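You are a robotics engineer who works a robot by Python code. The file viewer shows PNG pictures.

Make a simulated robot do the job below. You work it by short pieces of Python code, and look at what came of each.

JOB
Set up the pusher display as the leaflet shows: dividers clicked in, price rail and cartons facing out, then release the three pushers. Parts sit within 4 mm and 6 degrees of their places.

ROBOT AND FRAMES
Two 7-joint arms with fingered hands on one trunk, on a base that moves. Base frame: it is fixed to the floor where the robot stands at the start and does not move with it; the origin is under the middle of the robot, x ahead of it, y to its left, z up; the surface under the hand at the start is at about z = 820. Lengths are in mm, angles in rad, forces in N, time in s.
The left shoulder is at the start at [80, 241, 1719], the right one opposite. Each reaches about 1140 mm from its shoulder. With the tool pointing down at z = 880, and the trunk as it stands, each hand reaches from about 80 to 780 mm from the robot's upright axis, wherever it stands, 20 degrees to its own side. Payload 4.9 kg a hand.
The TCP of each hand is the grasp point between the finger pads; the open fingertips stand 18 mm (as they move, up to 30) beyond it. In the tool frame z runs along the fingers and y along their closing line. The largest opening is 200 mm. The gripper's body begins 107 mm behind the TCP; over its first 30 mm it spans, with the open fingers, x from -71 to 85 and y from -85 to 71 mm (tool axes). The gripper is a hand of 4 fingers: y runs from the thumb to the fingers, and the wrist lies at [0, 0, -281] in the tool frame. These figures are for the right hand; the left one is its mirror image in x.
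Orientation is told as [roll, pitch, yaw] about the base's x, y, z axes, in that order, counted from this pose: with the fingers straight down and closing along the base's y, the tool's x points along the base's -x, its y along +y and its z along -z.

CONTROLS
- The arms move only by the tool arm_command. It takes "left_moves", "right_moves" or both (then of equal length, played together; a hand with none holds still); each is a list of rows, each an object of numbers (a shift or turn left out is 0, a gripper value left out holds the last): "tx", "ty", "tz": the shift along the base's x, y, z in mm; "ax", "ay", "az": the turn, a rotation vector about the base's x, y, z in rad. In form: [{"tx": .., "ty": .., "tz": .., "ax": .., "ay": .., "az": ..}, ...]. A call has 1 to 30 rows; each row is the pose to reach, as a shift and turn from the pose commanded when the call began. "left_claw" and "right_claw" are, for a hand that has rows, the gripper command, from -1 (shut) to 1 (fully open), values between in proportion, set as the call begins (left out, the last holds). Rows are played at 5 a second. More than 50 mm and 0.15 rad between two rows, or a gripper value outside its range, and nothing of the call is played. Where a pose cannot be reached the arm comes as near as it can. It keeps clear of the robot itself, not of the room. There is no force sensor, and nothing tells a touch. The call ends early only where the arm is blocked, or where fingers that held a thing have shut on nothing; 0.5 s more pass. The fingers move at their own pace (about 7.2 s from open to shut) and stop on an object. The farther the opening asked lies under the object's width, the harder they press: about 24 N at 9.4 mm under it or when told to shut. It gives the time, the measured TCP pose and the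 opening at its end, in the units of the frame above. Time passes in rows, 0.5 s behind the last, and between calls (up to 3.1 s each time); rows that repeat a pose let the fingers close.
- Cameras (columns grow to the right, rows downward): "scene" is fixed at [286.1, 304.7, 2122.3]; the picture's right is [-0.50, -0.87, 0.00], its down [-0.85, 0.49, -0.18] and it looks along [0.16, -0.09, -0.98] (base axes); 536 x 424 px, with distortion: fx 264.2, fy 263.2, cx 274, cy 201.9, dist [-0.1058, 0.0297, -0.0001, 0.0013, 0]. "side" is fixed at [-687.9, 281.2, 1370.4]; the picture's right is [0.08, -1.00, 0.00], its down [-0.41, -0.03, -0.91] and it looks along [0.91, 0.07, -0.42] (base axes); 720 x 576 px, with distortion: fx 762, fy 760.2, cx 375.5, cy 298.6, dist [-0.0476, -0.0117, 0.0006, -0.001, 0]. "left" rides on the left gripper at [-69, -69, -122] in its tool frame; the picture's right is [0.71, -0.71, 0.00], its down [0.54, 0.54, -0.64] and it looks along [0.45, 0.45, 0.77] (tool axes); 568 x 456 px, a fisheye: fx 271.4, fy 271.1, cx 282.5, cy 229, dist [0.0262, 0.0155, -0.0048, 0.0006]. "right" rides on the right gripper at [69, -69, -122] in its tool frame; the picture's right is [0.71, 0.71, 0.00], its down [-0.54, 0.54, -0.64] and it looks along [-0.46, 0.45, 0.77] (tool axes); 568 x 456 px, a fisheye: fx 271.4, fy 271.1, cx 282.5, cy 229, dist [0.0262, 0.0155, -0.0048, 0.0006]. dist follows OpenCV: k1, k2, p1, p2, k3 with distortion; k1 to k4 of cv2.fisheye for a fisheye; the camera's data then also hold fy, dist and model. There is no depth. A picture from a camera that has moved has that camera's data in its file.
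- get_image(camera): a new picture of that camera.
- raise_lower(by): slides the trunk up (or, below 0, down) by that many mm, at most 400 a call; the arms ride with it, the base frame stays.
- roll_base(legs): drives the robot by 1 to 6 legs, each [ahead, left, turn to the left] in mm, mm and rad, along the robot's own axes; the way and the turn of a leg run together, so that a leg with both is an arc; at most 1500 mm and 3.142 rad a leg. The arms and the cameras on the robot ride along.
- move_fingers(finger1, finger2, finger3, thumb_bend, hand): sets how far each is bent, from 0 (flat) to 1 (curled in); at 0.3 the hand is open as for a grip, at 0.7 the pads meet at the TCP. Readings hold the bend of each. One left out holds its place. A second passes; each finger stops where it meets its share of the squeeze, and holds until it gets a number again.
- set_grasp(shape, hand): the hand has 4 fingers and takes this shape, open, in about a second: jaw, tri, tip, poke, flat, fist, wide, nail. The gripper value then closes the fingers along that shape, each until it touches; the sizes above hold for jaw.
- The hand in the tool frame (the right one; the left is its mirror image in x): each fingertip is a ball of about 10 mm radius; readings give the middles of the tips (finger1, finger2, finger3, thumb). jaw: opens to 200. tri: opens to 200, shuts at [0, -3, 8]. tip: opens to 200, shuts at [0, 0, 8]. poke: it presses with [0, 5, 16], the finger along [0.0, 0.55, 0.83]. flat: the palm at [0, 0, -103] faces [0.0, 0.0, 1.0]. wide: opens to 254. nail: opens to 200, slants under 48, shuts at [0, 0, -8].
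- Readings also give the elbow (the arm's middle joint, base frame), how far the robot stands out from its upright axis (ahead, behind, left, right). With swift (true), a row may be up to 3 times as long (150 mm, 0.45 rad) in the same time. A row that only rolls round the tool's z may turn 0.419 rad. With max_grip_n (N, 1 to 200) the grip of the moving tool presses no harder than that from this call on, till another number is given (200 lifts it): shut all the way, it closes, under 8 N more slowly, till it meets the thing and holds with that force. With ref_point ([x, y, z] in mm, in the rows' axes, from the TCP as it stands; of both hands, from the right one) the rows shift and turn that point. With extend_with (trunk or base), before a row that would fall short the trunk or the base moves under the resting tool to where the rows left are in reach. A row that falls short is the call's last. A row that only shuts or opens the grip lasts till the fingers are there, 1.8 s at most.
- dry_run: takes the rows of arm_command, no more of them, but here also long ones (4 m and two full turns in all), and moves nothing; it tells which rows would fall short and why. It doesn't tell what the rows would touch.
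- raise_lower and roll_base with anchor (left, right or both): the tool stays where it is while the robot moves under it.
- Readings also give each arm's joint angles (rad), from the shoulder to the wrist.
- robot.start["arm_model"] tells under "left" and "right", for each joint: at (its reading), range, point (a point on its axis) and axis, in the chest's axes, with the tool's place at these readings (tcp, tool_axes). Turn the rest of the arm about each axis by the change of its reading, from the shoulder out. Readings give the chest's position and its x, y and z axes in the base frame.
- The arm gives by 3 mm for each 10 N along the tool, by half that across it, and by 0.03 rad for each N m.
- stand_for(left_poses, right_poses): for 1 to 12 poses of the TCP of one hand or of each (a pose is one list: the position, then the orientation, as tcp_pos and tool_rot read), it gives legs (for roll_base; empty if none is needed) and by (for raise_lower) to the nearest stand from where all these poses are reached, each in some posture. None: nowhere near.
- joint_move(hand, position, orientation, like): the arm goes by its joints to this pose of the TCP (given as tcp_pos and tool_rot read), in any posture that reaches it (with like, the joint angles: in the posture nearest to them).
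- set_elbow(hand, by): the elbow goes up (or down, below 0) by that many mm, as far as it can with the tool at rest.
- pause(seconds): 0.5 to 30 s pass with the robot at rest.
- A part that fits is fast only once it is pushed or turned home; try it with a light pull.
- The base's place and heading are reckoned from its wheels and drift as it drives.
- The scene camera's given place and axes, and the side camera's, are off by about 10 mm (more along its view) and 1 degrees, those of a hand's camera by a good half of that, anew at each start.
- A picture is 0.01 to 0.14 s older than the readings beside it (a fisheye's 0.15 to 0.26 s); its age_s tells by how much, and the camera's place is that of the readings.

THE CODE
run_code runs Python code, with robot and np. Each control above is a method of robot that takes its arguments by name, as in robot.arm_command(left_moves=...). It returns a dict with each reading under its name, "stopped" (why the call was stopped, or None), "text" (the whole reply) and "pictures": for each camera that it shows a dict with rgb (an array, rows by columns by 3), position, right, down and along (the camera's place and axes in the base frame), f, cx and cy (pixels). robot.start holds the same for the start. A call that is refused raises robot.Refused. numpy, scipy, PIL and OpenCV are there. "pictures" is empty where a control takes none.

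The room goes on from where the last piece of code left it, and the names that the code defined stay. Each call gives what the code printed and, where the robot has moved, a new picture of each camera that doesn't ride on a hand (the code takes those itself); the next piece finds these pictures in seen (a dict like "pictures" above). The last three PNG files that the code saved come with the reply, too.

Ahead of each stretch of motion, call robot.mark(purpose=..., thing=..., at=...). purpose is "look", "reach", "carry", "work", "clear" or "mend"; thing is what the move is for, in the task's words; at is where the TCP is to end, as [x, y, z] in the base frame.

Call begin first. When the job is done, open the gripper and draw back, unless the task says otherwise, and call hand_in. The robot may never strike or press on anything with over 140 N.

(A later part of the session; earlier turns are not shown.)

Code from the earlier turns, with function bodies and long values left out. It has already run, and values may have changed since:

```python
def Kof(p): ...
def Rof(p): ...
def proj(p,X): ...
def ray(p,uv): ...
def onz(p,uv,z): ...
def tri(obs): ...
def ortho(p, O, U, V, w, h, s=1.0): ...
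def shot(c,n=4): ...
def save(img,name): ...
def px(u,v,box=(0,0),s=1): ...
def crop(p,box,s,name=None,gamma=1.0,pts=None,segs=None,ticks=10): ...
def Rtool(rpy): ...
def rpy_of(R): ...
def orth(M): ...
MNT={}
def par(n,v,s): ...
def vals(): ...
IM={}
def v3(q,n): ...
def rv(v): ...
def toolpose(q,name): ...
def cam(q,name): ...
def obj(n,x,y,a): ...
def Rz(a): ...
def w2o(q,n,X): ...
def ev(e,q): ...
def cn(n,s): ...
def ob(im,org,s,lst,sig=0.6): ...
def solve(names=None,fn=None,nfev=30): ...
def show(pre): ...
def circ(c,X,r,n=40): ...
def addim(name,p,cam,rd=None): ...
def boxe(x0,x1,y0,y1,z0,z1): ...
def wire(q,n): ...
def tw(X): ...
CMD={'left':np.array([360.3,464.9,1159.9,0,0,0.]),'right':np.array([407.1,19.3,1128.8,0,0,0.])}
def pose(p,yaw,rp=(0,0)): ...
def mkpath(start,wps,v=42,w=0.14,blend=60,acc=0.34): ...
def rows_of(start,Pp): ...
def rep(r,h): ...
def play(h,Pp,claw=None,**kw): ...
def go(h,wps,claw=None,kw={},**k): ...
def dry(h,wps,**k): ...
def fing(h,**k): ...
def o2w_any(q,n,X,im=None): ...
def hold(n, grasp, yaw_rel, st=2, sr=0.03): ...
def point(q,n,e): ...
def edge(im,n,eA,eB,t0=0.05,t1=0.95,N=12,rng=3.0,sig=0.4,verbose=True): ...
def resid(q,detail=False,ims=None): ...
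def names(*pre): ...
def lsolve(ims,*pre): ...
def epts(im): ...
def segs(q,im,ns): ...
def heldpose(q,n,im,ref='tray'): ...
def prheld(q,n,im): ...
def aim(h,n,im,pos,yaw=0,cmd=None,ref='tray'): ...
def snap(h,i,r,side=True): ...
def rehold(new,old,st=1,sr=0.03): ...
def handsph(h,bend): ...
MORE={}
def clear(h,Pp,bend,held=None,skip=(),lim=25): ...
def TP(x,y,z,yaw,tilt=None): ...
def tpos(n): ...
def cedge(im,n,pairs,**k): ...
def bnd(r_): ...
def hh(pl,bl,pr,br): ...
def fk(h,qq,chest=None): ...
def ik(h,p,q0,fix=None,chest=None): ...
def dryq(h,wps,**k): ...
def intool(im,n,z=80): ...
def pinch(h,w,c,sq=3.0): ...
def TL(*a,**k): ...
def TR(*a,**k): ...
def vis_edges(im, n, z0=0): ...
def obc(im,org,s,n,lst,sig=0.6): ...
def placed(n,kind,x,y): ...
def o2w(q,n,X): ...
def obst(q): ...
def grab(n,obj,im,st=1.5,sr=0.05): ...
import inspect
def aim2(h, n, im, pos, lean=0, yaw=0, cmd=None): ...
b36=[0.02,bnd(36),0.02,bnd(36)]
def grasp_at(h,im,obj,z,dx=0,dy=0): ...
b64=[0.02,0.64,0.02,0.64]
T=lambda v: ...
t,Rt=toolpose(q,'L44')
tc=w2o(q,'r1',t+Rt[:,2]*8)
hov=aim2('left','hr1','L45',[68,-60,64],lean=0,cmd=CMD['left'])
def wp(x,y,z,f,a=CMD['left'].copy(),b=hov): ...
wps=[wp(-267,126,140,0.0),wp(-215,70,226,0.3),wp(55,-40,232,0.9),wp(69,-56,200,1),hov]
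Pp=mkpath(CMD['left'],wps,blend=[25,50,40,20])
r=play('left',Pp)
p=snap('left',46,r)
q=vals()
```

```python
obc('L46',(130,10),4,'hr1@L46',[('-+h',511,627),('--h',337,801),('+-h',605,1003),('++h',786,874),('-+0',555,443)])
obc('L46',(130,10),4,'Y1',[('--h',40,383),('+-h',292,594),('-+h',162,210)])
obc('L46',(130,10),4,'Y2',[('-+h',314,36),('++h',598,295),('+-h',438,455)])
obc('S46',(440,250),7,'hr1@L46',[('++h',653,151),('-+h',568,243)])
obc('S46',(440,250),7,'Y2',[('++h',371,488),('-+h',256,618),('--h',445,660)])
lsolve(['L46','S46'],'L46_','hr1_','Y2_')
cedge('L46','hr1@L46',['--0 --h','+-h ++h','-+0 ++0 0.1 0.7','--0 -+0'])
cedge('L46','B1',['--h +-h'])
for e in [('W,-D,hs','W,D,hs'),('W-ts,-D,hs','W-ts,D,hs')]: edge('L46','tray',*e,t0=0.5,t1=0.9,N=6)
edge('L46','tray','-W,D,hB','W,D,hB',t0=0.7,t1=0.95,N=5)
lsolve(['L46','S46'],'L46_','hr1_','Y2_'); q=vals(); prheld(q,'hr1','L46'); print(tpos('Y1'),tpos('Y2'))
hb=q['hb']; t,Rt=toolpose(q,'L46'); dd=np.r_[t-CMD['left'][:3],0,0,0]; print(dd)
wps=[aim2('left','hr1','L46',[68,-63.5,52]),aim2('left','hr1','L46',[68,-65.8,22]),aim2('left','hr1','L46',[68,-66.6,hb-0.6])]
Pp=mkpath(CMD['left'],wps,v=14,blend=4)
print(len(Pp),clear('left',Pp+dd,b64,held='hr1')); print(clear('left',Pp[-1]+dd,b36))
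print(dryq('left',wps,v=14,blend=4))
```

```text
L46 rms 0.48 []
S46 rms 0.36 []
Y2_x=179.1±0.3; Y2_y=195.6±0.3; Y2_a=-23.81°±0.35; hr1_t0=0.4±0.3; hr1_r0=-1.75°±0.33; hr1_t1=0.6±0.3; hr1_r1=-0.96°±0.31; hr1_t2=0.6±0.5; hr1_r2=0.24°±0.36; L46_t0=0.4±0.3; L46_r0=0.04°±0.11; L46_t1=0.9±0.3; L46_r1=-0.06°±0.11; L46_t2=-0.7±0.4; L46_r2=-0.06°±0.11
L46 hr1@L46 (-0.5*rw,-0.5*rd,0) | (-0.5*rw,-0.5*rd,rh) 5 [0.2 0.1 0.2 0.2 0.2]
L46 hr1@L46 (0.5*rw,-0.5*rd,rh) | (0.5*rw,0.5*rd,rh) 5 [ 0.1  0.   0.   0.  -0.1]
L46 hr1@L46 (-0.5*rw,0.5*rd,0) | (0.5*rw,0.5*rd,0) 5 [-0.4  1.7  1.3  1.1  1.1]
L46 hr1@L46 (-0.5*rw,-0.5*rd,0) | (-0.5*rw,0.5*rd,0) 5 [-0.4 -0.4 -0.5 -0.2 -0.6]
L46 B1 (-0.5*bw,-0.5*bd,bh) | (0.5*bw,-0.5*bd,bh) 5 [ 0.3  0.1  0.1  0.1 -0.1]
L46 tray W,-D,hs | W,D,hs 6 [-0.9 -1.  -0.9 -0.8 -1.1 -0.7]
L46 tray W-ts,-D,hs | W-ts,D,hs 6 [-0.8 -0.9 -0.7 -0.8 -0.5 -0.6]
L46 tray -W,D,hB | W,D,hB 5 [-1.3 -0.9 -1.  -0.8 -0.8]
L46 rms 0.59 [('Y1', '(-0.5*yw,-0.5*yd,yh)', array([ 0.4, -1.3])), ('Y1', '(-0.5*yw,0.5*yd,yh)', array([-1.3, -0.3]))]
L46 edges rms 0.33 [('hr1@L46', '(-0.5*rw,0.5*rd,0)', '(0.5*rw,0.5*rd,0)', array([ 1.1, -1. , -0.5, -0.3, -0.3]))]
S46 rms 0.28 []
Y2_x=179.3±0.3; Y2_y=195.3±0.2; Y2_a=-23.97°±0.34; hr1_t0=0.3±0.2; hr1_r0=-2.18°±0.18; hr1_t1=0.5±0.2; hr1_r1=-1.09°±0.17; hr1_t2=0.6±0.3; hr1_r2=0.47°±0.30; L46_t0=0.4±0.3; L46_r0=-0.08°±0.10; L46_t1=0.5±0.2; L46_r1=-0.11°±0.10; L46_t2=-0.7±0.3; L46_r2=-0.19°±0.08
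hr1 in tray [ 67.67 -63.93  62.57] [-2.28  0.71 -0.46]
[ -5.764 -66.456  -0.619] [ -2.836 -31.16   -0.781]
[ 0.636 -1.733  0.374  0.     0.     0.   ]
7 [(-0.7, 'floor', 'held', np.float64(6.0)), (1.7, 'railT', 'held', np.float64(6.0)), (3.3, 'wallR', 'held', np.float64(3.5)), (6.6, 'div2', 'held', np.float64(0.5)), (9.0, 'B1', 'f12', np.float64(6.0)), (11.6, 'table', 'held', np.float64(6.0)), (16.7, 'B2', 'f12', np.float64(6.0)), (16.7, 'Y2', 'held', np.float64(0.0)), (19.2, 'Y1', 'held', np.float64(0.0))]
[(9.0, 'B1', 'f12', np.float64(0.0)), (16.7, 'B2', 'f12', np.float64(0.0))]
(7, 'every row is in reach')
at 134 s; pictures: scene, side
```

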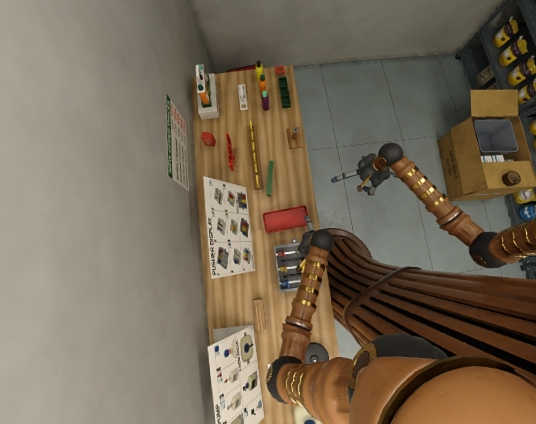

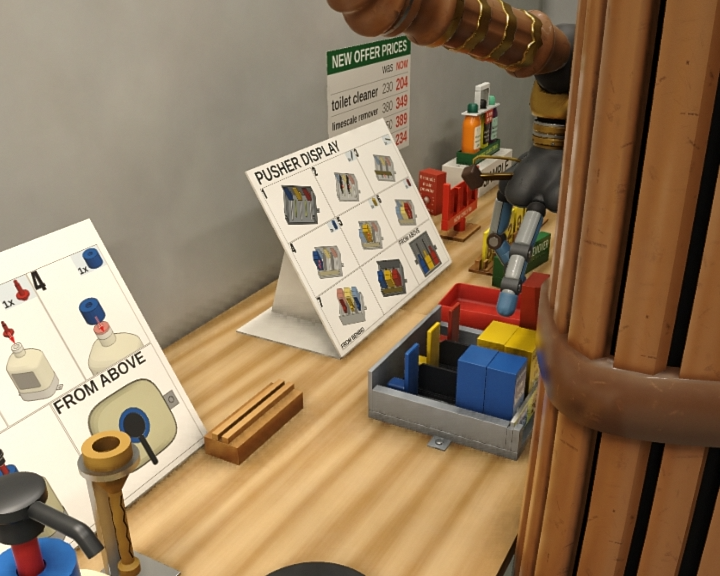

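```python
robot.mark(purpose='carry',thing='red carton',at=[float(x) for x in wps[-1][:3]])
r=play('left',Pp)
p=snap('left',47,r)
q=vals(); prheld(q,'hr1','L47')
crop(p,(100,0,500,300),3,'a.png',gamma=0.8,segs=segs(q,'L47',['tray','hr1@L47','Y1','Y2']),ticks=20)
crop(p,(100,0,400,290),4,'b.png',gamma=0.8,ticks=20)
crop(IM['S47']['p'],(420,280,560,440),6,'c.png',gamma=0.8,segs=segs(q,'S47',['hr1@L47']),ticks=20)
```

```text
t=136.1 left stop=None tcp=[230.7, 134.9, 923.2] err=[ 0.6 -3.   0.9] [-0.     0.005  0.002] w=128.2 bend=[0.04, 0.63, 0.02, 0.65]
   tips=[[-140.0, 0.2, -10.8], [0.0, 27.4, 8.2], [139.8, -0.1, -9.0], [-0.1, -23.8, 9.4]]
   q=[-1.112, -0.485, 0.201, 1.641, 0.099, -1.241, -1.072] elbow=[12.2, 399.8, 1403.5] chest=[1.7, 1.2, 1818.5]
L47 pose from picture [229.482 137.294 924.722] [-0.037 -0.065  2.748] reading [230.7 134.9 923.2] [-0.037 -0.069  2.749]
hr1 in tray [ 66.83 -67.16  12.99] [-0.17  0.38  0.29]
at 136 s; pictures: scene, side, a.png, b.png, c.png
```

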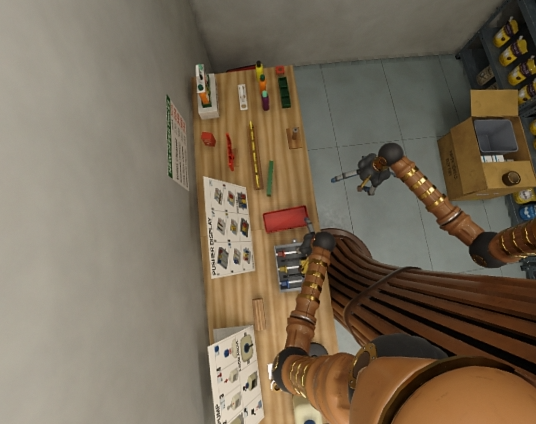

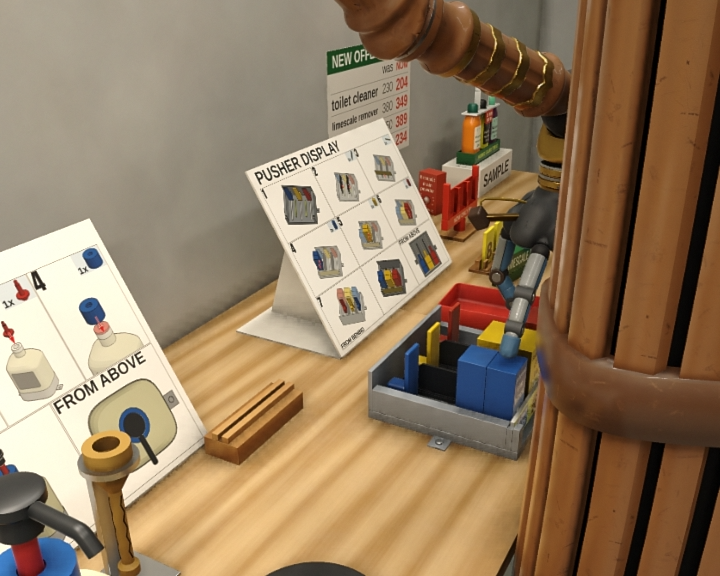

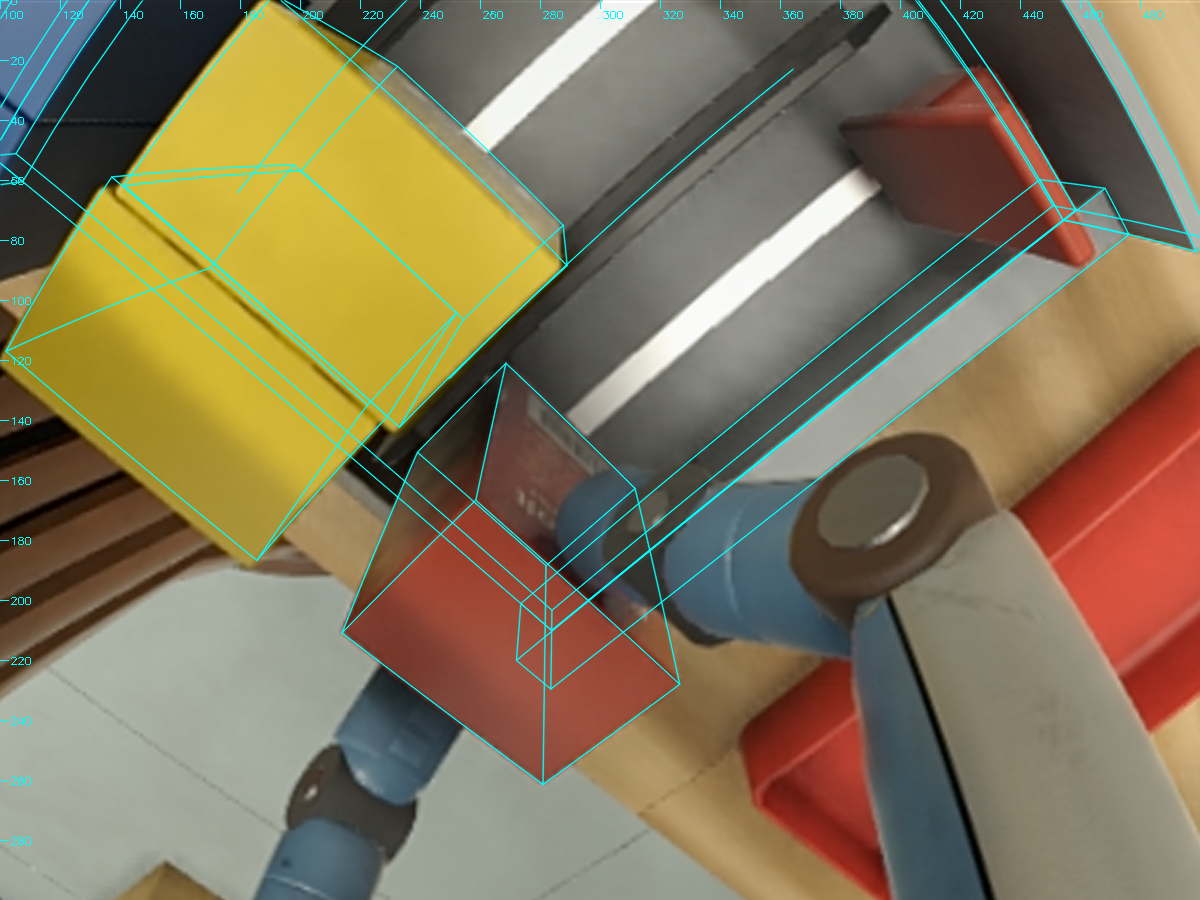

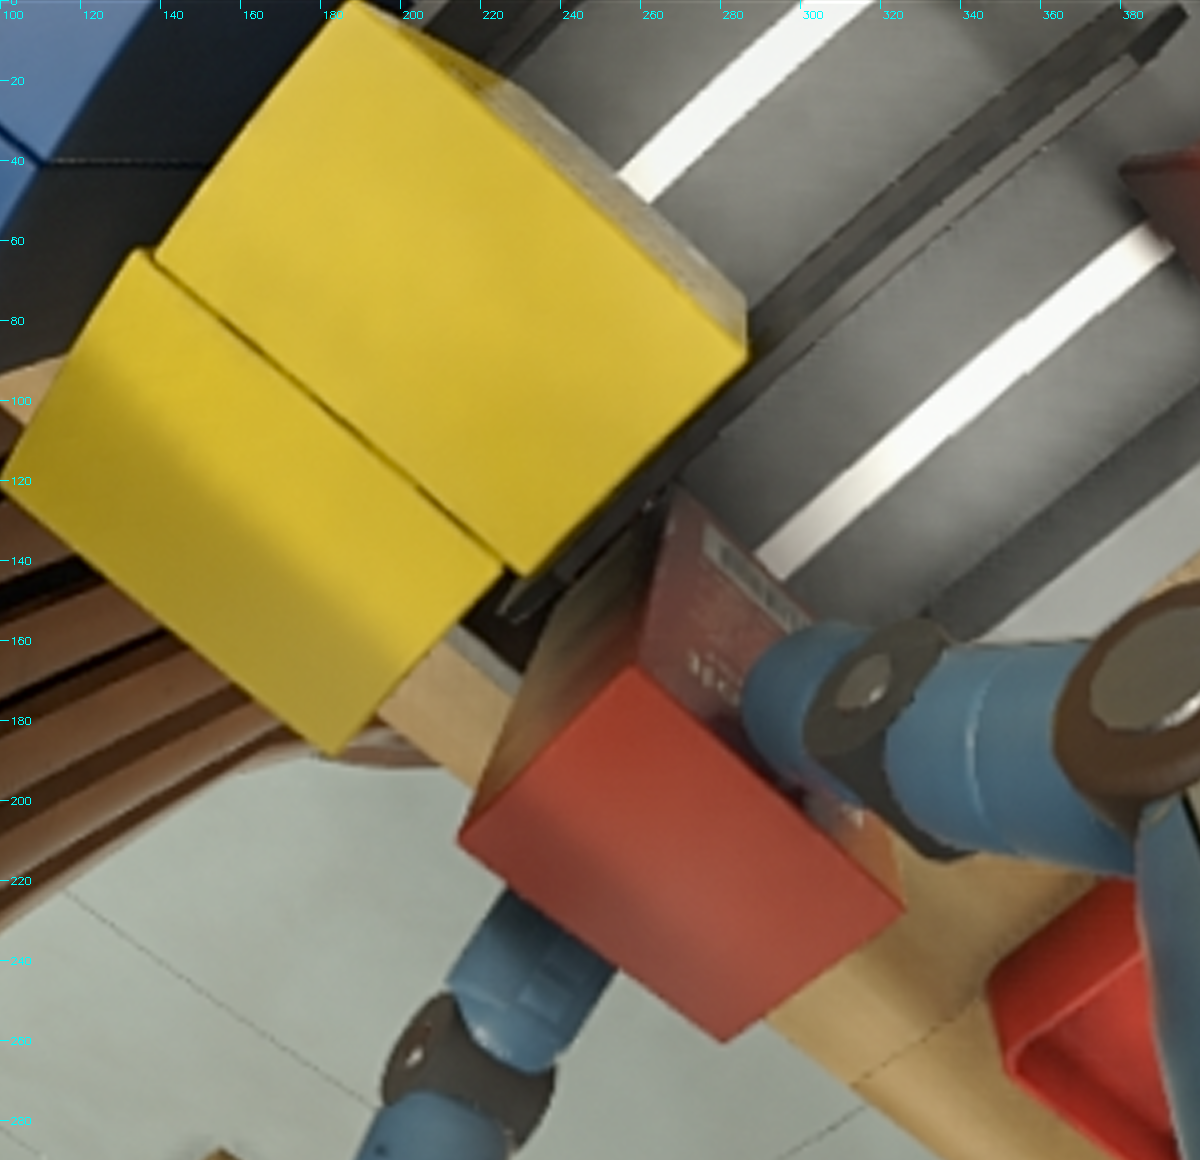

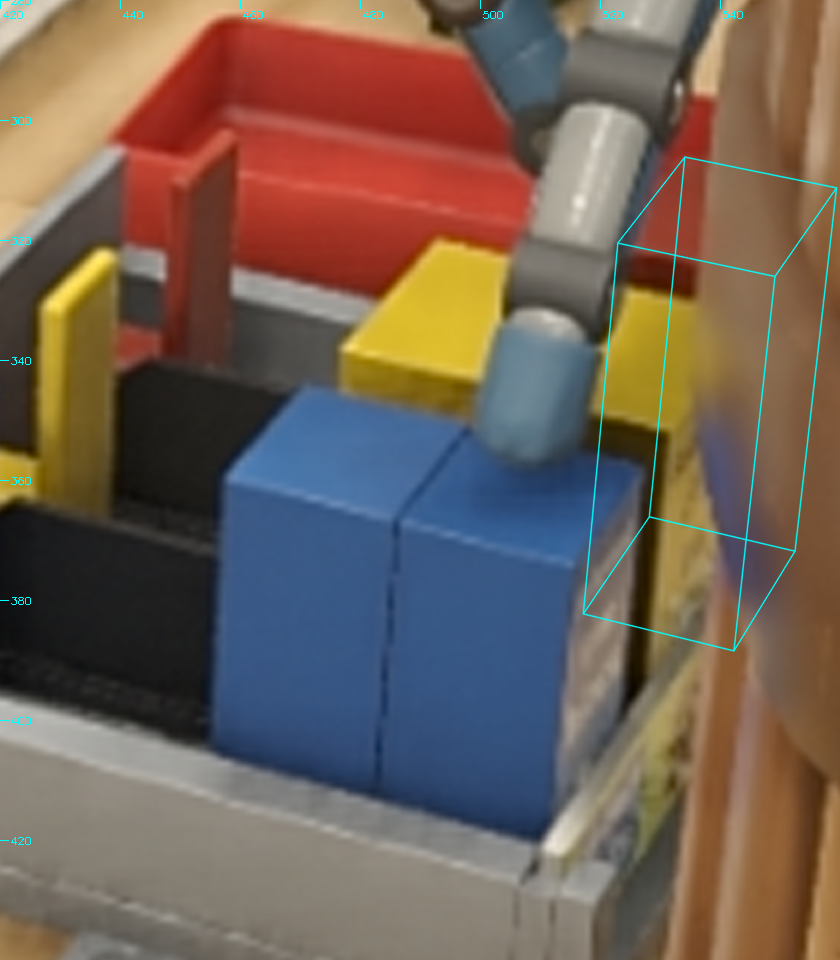

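```python
obc('L47',(100,0),4,'Y1',[('+-h',333,757),('-+h',136,246),('++h',505,570)])
obc('L47',(100,0),4,'Y2',[('++h',750,358),('+-h',526,579)])
lsolve(['L47'],'L47_'); q=vals(); prheld(q,'hr1','L47')
print([ (k,IM[k]['cam']) for k in IM if IM[k]['cam']=='scene'])
X=o2w(q,'r2',[0,0,80])
for k in IM:
    if IM[k]['cam'] in MNT:
        c=cam(q,k); d=X-c['position']; 
        uv=proj(c,X[None])[0]
        if d@c['along']>0.3*np.linalg.norm(d) and 0<uv[0]<568 and 0<uv[1]<400: print(k,uv.round(),w2o(q,'tray',c['position']).round())
addim('C47',shot('scene'),'scene')
crop(IM['C47']['p'],(180,55,310,205),8,'a.png',gamma=0.8,segs=segs(q,'C47',['r2']))
crop(IM['S45']['p'],(400,70,560,290),5,'b.png',gamma=0.8,segs=segs(q,'S45',['r2']))
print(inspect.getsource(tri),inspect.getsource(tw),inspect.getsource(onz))
```

```text
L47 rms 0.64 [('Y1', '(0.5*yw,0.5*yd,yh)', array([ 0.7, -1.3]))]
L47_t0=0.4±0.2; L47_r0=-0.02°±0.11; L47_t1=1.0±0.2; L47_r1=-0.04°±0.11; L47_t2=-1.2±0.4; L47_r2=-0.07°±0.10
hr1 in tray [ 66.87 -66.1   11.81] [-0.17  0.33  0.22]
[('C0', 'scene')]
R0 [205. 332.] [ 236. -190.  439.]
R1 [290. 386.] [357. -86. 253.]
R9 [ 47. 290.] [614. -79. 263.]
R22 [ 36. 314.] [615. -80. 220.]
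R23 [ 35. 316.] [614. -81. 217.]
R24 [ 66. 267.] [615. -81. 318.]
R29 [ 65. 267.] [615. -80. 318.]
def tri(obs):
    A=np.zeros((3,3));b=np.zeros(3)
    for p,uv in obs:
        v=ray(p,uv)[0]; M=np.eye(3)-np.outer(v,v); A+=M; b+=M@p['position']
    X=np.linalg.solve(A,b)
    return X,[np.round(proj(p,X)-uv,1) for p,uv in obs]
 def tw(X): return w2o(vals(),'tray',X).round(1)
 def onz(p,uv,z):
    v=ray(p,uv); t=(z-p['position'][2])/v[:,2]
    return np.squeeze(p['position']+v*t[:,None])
at 136 s; pictures: a.png, b.png
```

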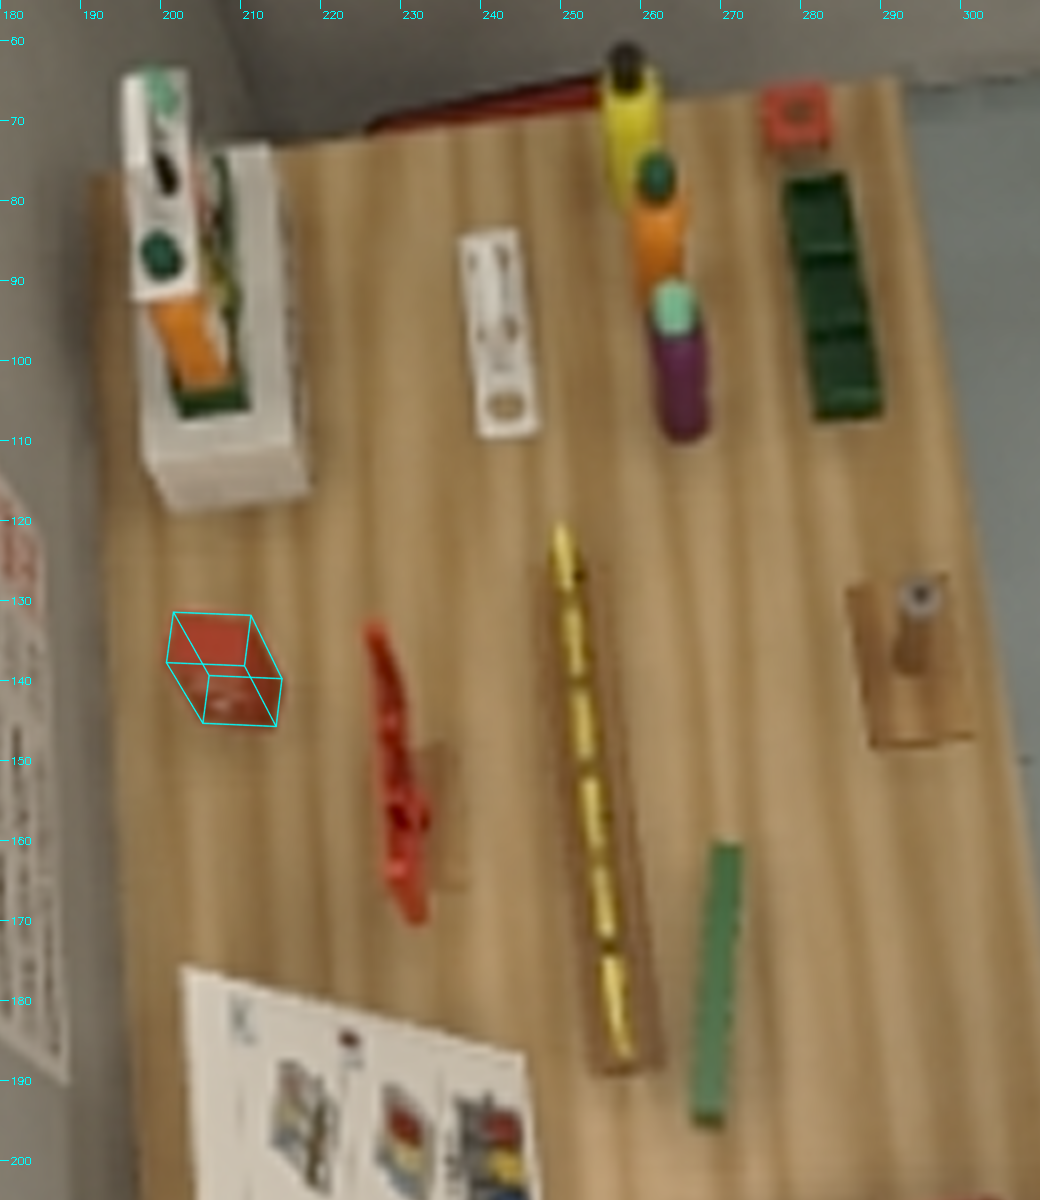

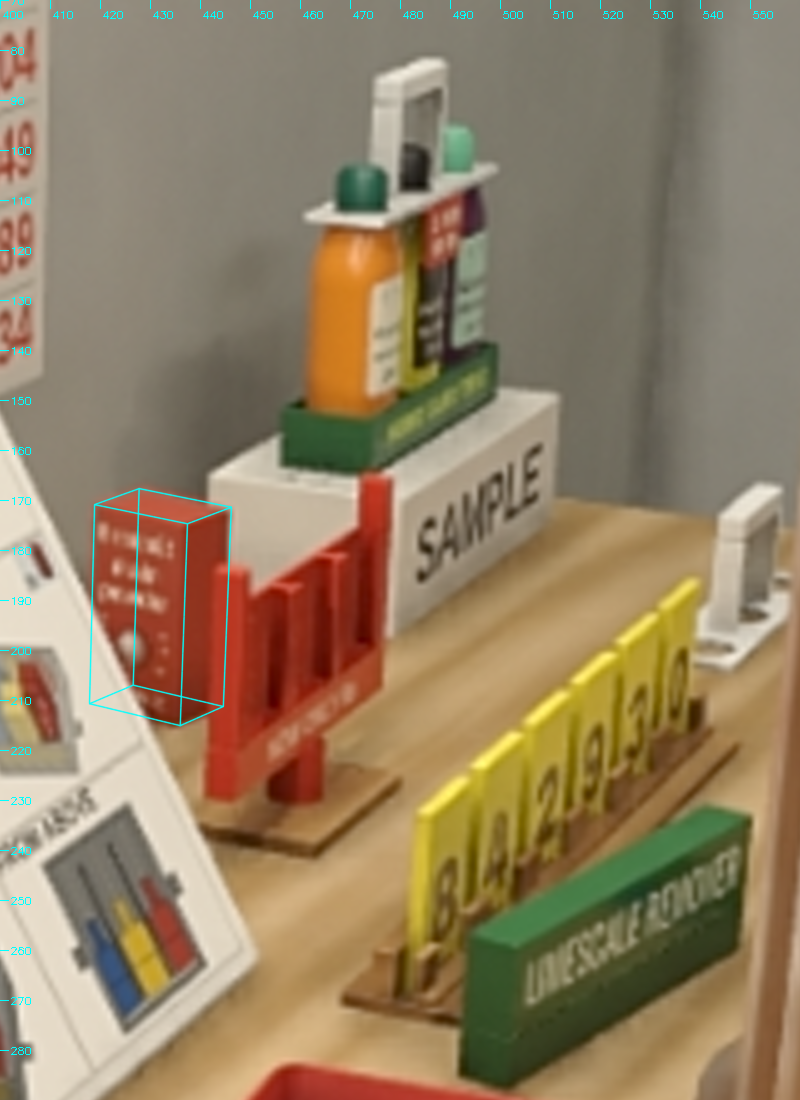

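```python
cs=cam(q,'S45'); cc=cam(q,'C47'); z0=o2w(q,'tray',[0,0,0])[2]
S_=lambda u,v:(cs,np.array([400+u/5,70+v/5])); C_=lambda u,v:(cc,np.array([180+u/8,55+v/8]))
for n,a,b in [('sign far post top',S_(375,477),C_(375,628)),('sign near bottom',S_(220,798),C_(418,924)),('sample top near-left',S_(209,474),C_(144,456)),('sample bottom near right',S_(392,636),C_(310,496)),('plate near-left',S_(305,215),C_(133,300)),('leaf bottom right',S_(257,960),C_(524,1053))]:
    X,e=tri([a,b]); print(n,tw(X),e)
print('wall',[tw(onz(*C_(u,v),z0)) for u,v in [(103,560),(118,780),(135,1000)]])
crop(IM['R29']['p'],(0,190,160,400),6,'a.png',gamma=0.8,segs=segs(q,'R29',['r2']))
crop(IM['R0']['p'],(150,260,290,400),7,'b.png',gamma=0.8,segs=segs(q,'R0',['r2']))
print(r['text'])
```

```text
sign far post top [674.  259.9 126.8] [array([ 0.3, -0. ]), array([-0.1,  0.1])]
sign near bottom [513.3 260.7  31.7] [array([-0.3, -0. ]), array([ 0.1, -0.1])]
sample top near-left [852.2 410.9  67.1] [array([ 0.2, -0. ]), array([-0.1,  0. ])]
sample bottom near right [846.6 311.4   0.8] [array([-0.4,  0. ]), array([ 0.1, -0.1])]
plate near-left [884.  381.3 190.7] [array([-0.5,  0. ]), array([ 0.2, -0.1])]
leaf bottom right [426.9 205.6   2.5] [array([ 0.5, -0. ]), array([-0.2,  0.1])]
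wall [array([818. , 459.2,   0. ]), array([652.6, 457.1,   0. ]), array([496.6, 454.6,   0. ])]
clock: 136.1
left_tcp_pos: [230.7, 134.9, 923.2]
left_tool_rot: [-0.037, -0.069, 2.749]
left_gripper_width: 128.2
left_shape: fingers
left_bend: [0.04, 0.63, 0.02, 0.65]
left_fingertips: [[-140.0, 0.2, -10.8], [0.0, 27.4, 8.2], [139.8, -0.1, -9.0], [-0.1, -23.8, 9.4]]
left_joint angles: [-1.112, -0.485, 0.201, 1.641, 0.099, -1.241, -1.072]
left_elbow: [12.2, 399.8, 1403.5]
right_tcp_pos: [379.3, -216.0, 1029.8]
right_tool_rot: [-0.001, -0.008, -2.012]
right_gripper_width: 131.9
right_shape: fingers
right_bend: [0.04, 0.57, 0.03, 0.58]
right_fingertips: [[139.6, 0.5, -10.5], [0.7, 41.3, 8.0], [-139.9, -0.8, -10.0], [0.3, -42.1, 9.0]]
right_joint angles: [-0.202, -0.337, 0.079, 1.834, 0.023, -1.503, 0.565]
right_elbow: [-23.9, -267.2, 1385.4]
left joints allow a turn about the tool's z of: [2.269, -3.491]
trunk travel left (down, up): [-837.0, 3.0]
robot x, y, heading: [-0.7, -2.7, -0.001]
stands out: [468.0, 300.0, 490.0, 359.0]
chest position: [1.7, 1.2, 1818.5]
chest axes: [[1.0, 0.0, -0.0011], [0.0, 1.0, -0.0002], [0.0011, 0.0002, 1.0]]
at 136 s; pictures: a.png, b.png
```

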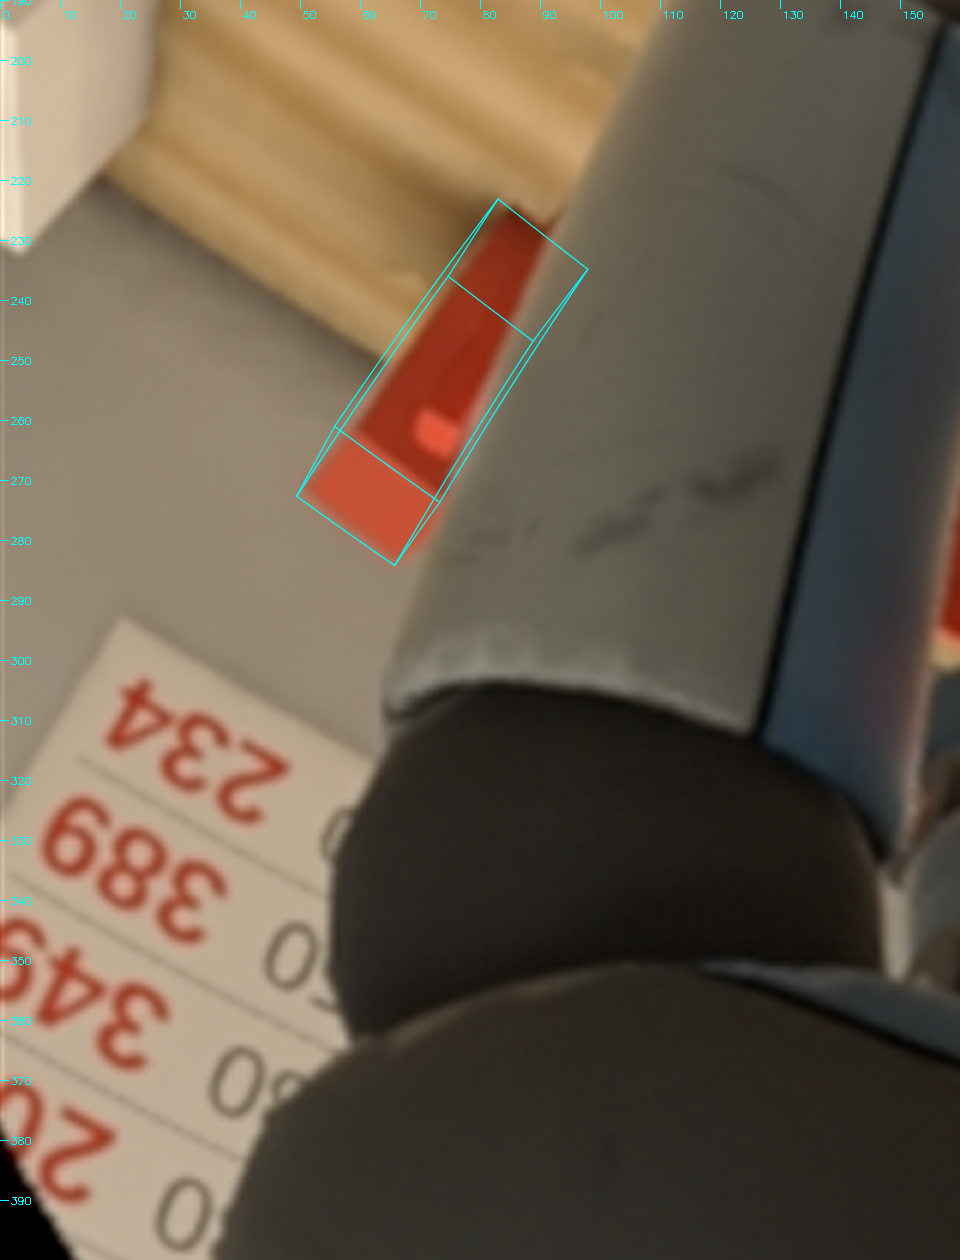

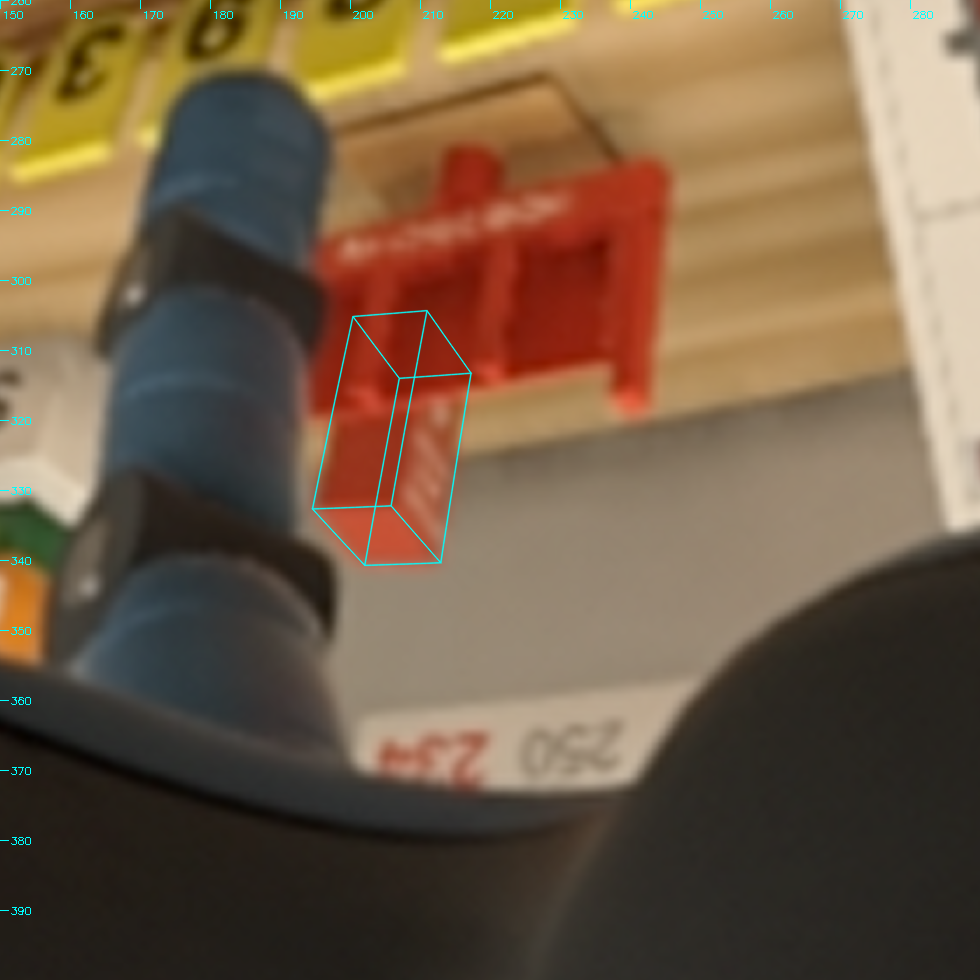

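```python
pr=shot('right'); addim('R47',pr,'right',r); IM['R47']['cmd']=CMD['right'].copy()
crop(pr,(0,0,568,456),2,'a.png',gamma=0.7,ticks=20)
crop(IM['R0']['p'],(0,0,568,456),2,'b.png',gamma=0.7,ticks=20)
crop(IM['C47']['p'],(180,40,536,424),3,'c.png',gamma=0.7,ticks=20)
```

```text
R47 pose from picture [ 379.398 -217.276 1029.626] [-0.003 -0.007 -2.011] reading [ 379.3 -216.  1029.8] [-0.001 -0.008 -2.012]
at 136 s; pictures: a.png, b.png, c.png
```

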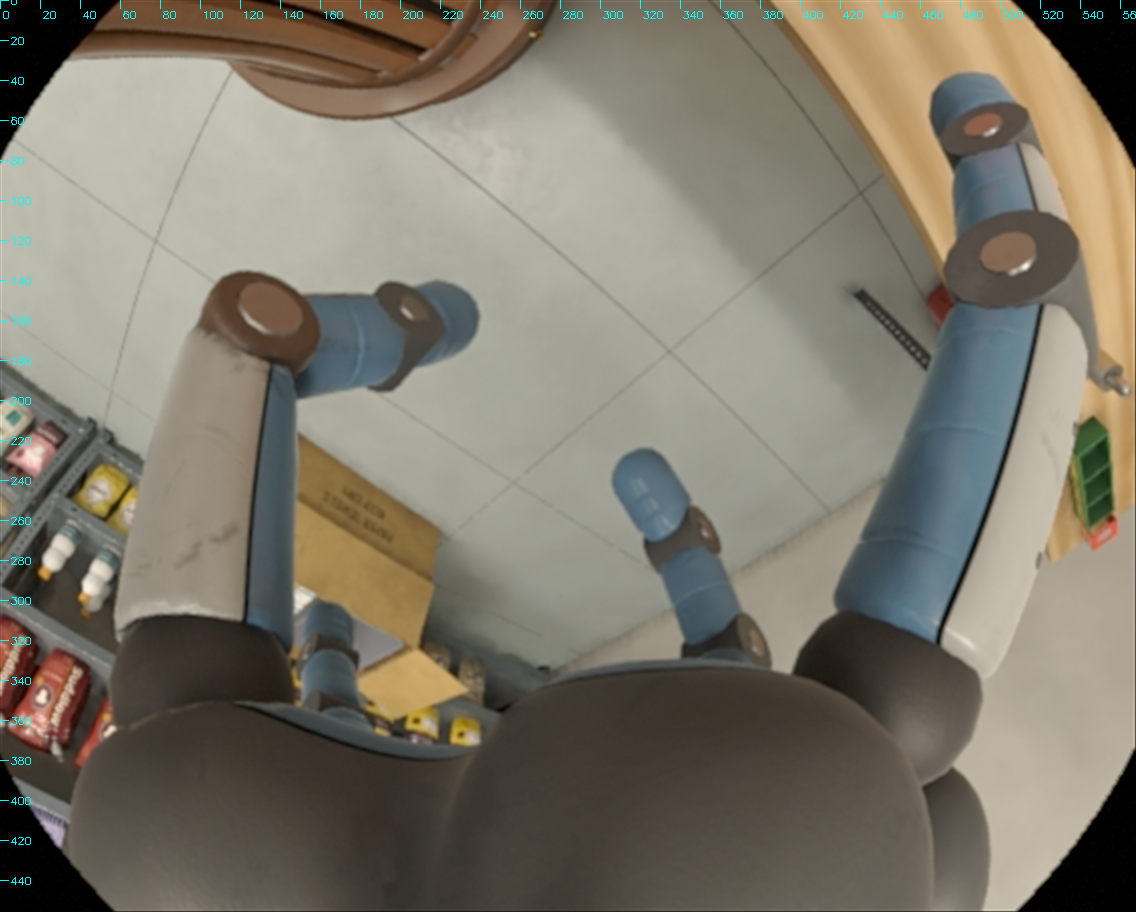

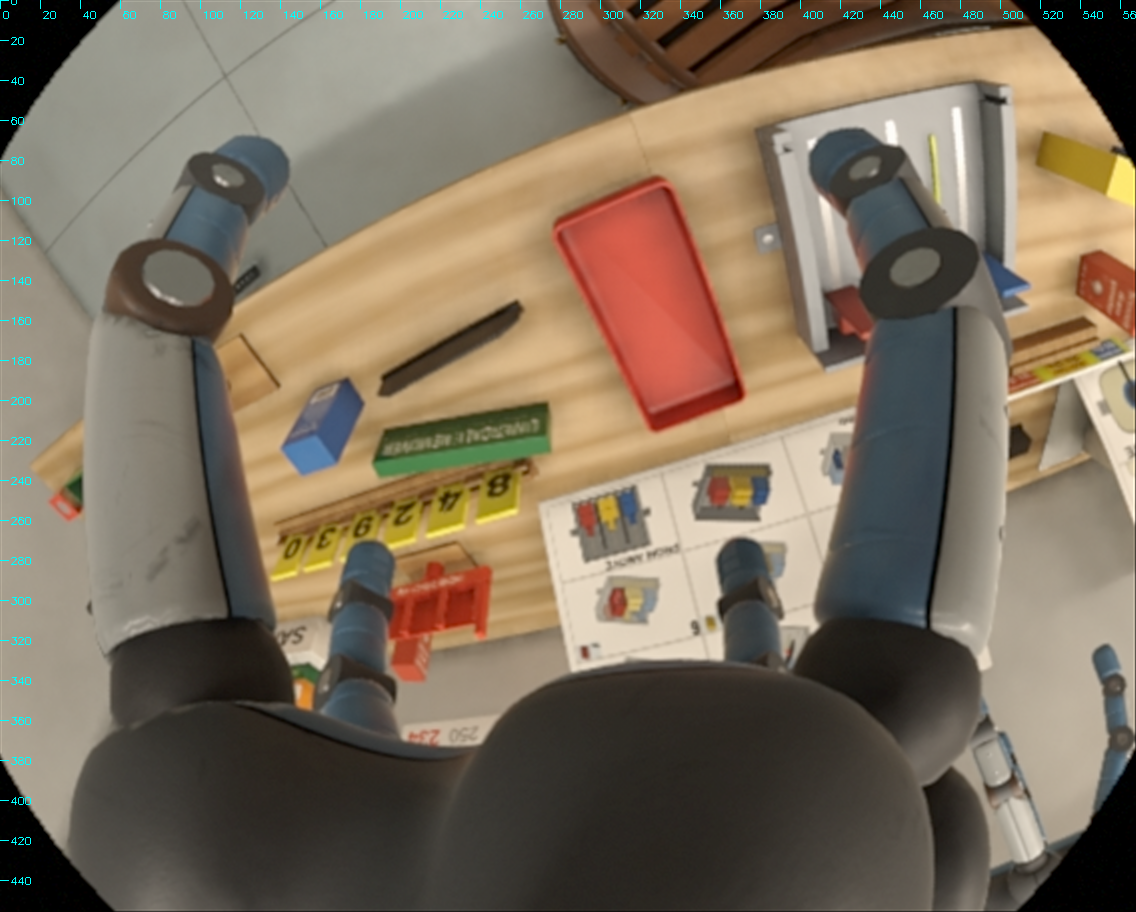

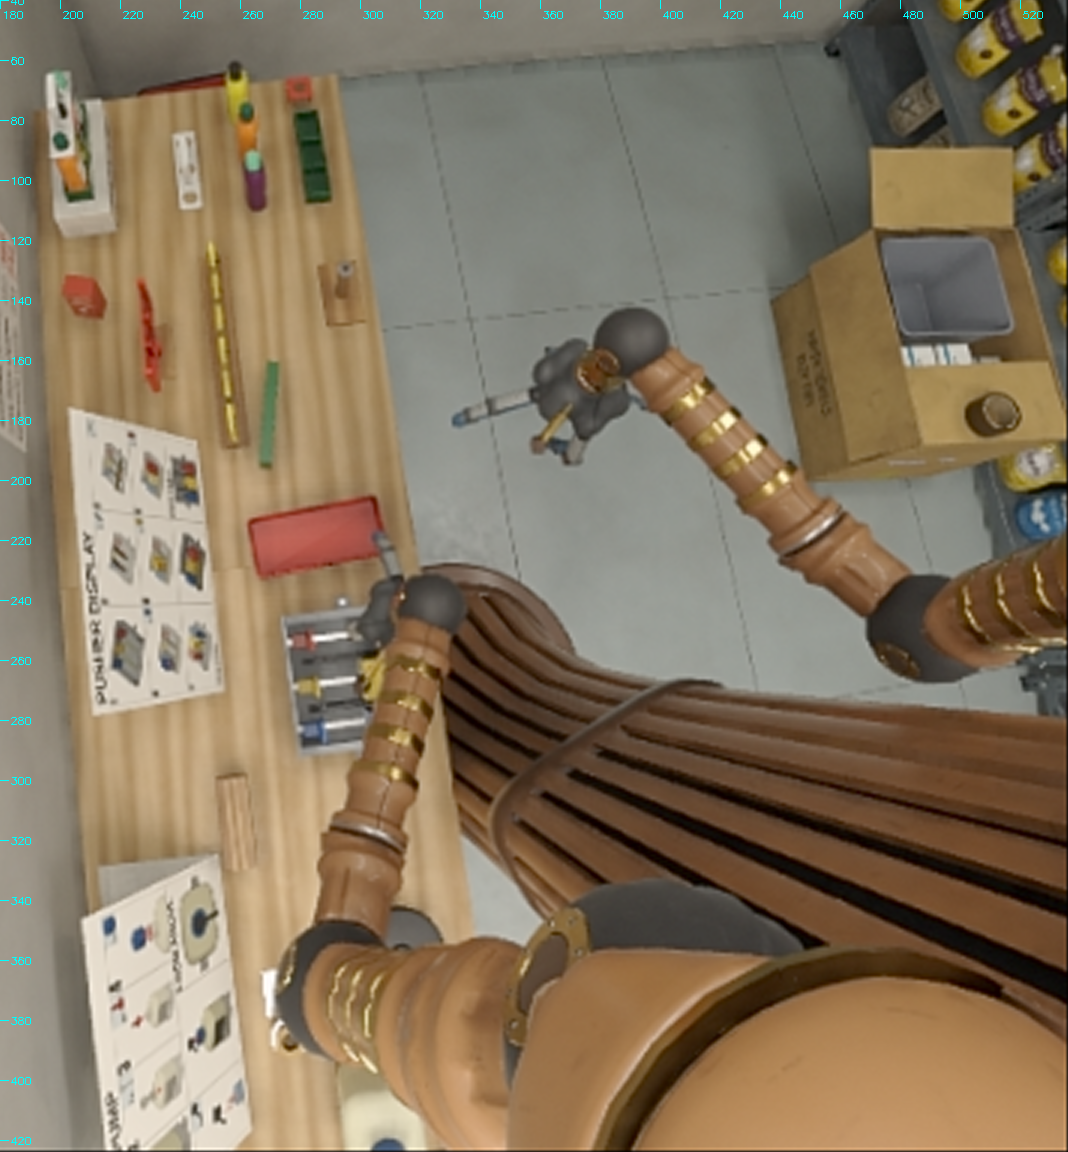

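```python
q=vals(); cr=cam(q,'R47')
print('leg',tw(onz(cr,np.array([858,291])/2,0)),'floor seen',[tw(onz(cr,np.array(uv)/2,0)) for uv in [(770,2),(850,120),(900,210),(556,2)]])
print('edge R',[tw(onz(cr,np.array(uv)/2,z0)) for uv in [(790,2),(870,125),(915,205)]])
print('edge C',[tw(onz(cc,np.array([180,40])+np.array(uv)/3,z0)) for uv in [(340,90),(380,320),(408,480),(470,900)]])
def box(n,x0,x1,y0,y1,z0,z1): MORE[n]=(np.array([(x0+x1)/2,(y0+y1)/2,(z0+z1)/2.]),np.eye(3),np.array([x1-x0,y1-y0,z1-z0])/2)
box('sign',508,681,252,270,0,128); box('sample',846,1090,310,412,0,68); box('bottles',880,1060,335,387,0,250); box('wall2',430,1200,458,500,0,900); box('green',360,540,50,100,0,54); box('stand',630,700,-95,-50,0,130)
placed('R1','r1',66.9,-66.1)
r2=tpos('r2'); print(r2)
def g2(tau,dyaw,D,z=84.3,dx=0,P=TP):
    yaw=r2[2]+dyaw; a=np.radians(yaw); ay=np.array([-np.sin(a),np.cos(a),0]); p=P(r2[0],r2[1],z,yaw,tau*ay)
    Rt=Rtool(p[3:]); p[:3]+=Rt@[dx,D,-8]; return p
for tau,dyaw,D,b3,b1 in [(20,5,14,.5,.02),(20,0,14,.5,.02),(22,6,14,.5,.02),(25,6,14,.5,.02),(25,6,14,.47,.3),(18,6,14,.52,.02),(22,8,14,.5,.02)]:
    g=g2(tau,dyaw,D); print(tau,dyaw,D,clear('left',g,[b1,bnd(31),b3,bnd(55)]))
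g=g2(22,6,14); print(g)
ps=[[float(x) for x in np.r_[g[:3]+[0,0,dz],g[3:]]] for dz in (0,150)]
print(robot.stand_for(left_poses=ps)['text'][:600])
```

```text
leg [1118.3  -96.9 -818.8] floor seen [array([ 459.2,  136.5, -818.8]), array([ 759.1,  118.7, -818.8]), array([1012.6,  104.1, -818.8]), array([ 180.3, -169.2, -818.8])]
edge R [array([ 340.2, -132.3,    0. ]), array([ 432. , -137.7,    0. ]), array([ 499.5, -139.8,    0. ])]
edge C [array([1100.5, -142.6,    0. ]), array([ 608.3, -142.6,    0. ]), array([ 312.3, -144.9,    0. ]), array([-372.6, -139.6,    0. ])]
[ 698.813  369.556 -100.545]
20 5 14 [(8.4, 'sign', 'f10', np.float64(0.0)), (13.3, 'r2', 'th2', np.float64(0.0)), (18.4, 'wall2', 'f31', np.float64(0.0)), (24.4, 'wall', 'f31', np.float64(0.0))]
20 0 14 [(-1.9, 'sign', 'f10', np.float64(0.0)), (13.5, 'r2', 'th2', np.float64(0.0)), (20.3, 'wall2', 'f31', np.float64(0.0))]
22 6 14 [(10.4, 'sign', 'f10', np.float64(0.0)), (13.2, 'r2', 'th2', np.float64(0.0)), (19.7, 'wall2', 'f31', np.float64(0.0))]
25 6 14 [(10.5, 'sign', 'f10', np.float64(0.0)), (13.2, 'r2', 'th2', np.float64(0.0)), (22.3, 'wall2', 'f31', np.float64(0.0))]
25 6 14 [(10.9, 'sign', 'f10', np.float64(0.0)), (13.2, 'r2', 'th2', np.float64(0.0)), (17.0, 'wall2', 'f31', np.float64(0.0)), (23.0, 'wall', 'f31', np.float64(0.0))]
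18 6 14 [(10.5, 'sign', 'f10', np.float64(0.0)), (13.2, 'r2', 'th2', np.float64(0.0)), (17.6, 'wall2', 'f30', np.float64(0.0)), (23.6, 'wall', 'f30', np.float64(0.0))]
22 8 14 [(13.1, 'r2', 'th2', np.float64(0.0)), (14.6, 'sign', 'f10', np.float64(0.0)), (19.1, 'wall2', 'f31', np.float64(0.0))]
[993.094 278.209 910.544   0.      0.384  -2.055]
legs: [[225.0, -150.0, 0.0]]
by: -400.0
at 136 s; pictures: scene, side
```

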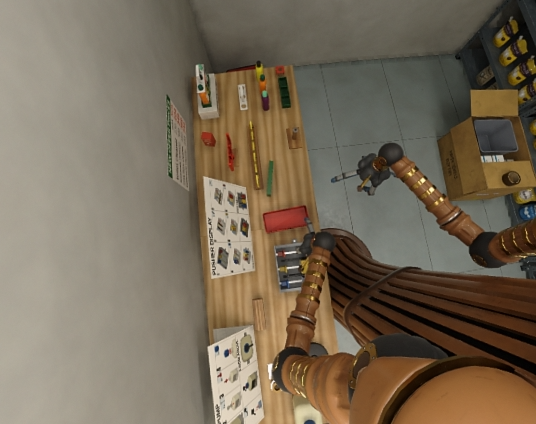

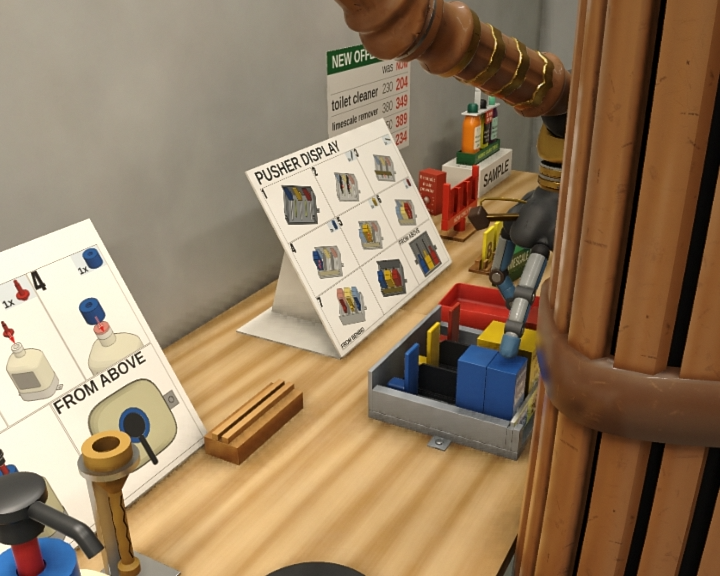

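```python
q0=np.array(r['left_joint angles']); chest0=np.array(r['chest position']) if 'chest position' in r else None
g=g2(22,7,14)
pl=TL(68+3,5,101,7,[-15,22,0])
for s in (0,200,300,400,450,500,550):
    d=T((s,-10*(s>0),0))
    a=ik('left',g-d,q0); b=ik('left',pl-d,np.array([-0.126,-0.504,0.101,1.628,0.229,-1.379,1.11]))
    print(s,a[0].round(2),round(a[1],4),'|',b[0].round(2),round(b[1],4))
    up=CMD['left']+[0,0,120,0,0,0]
    if s>=400: print('   pick',dryq('left',[up,g-d+[0,0,140,0,0,0],g-d]))
    print('   place',dryq('left',[up,TL(100,120,250,-90),pl-d+[0,0,120,0,0,0],pl-d]))
```

```text
0 [-0.04  0.68  1.26  0.23 -1.65 -0.6  -0.31] 1.1654 | [-0.11 -0.22  0.04  1.38  0.13 -1.61  1.33] 0.0
   place (30, 'every row is in reach')
200 [-0.05  0.67  1.32  0.27 -1.63 -0.58 -0.33] 0.5156 | [-0.11 -0.56  0.19  1.58  0.15 -1.49  1.16] 0.0
   place (30, 'every row is in reach')
300 [-0.1   0.68  1.44  0.33 -1.61 -0.55 -0.43] 0.1406 | [-0.1  -0.71  0.25  1.6   0.2  -1.38  1.07] 0.0
   place (30, 'every row is in reach')
400 [-0.35  0.45  1.19  0.77 -0.81 -0.71 -0.77] 0.0 | [-0.11 -0.83  0.32  1.57  0.26 -1.25  0.97] 0.0
   pick (20, 'every row is in reach')
   place (31, 'every row is in reach')
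450 [-0.5   0.33  1.26  0.94 -0.64 -0.76 -0.86] 0.0 | [-0.12 -0.88  0.36  1.53  0.3  -1.18  0.92] 0.0
   pick (20, 'every row is in reach')
   place (31, 'every row is in reach')
500 [-0.64  0.19  1.27  1.07 -0.47 -0.82 -0.85] 0.0 | [-0.13 -0.93  0.39  1.48  0.35 -1.1   0.86] 0.0
   pick (19, 'every row is in reach')
   place (31, 'every row is in reach')
550 [-0.75 -0.01  1.18  1.17 -0.3  -0.88 -0.73] 0.0 | [-0.15 -0.96  0.42  1.41  0.41 -1.02  0.8 ] 0.0001
   pick (19, 'every row is in reach')
   place (32, 'every row is in reach')
at 136 s; pictures: scene, side
```

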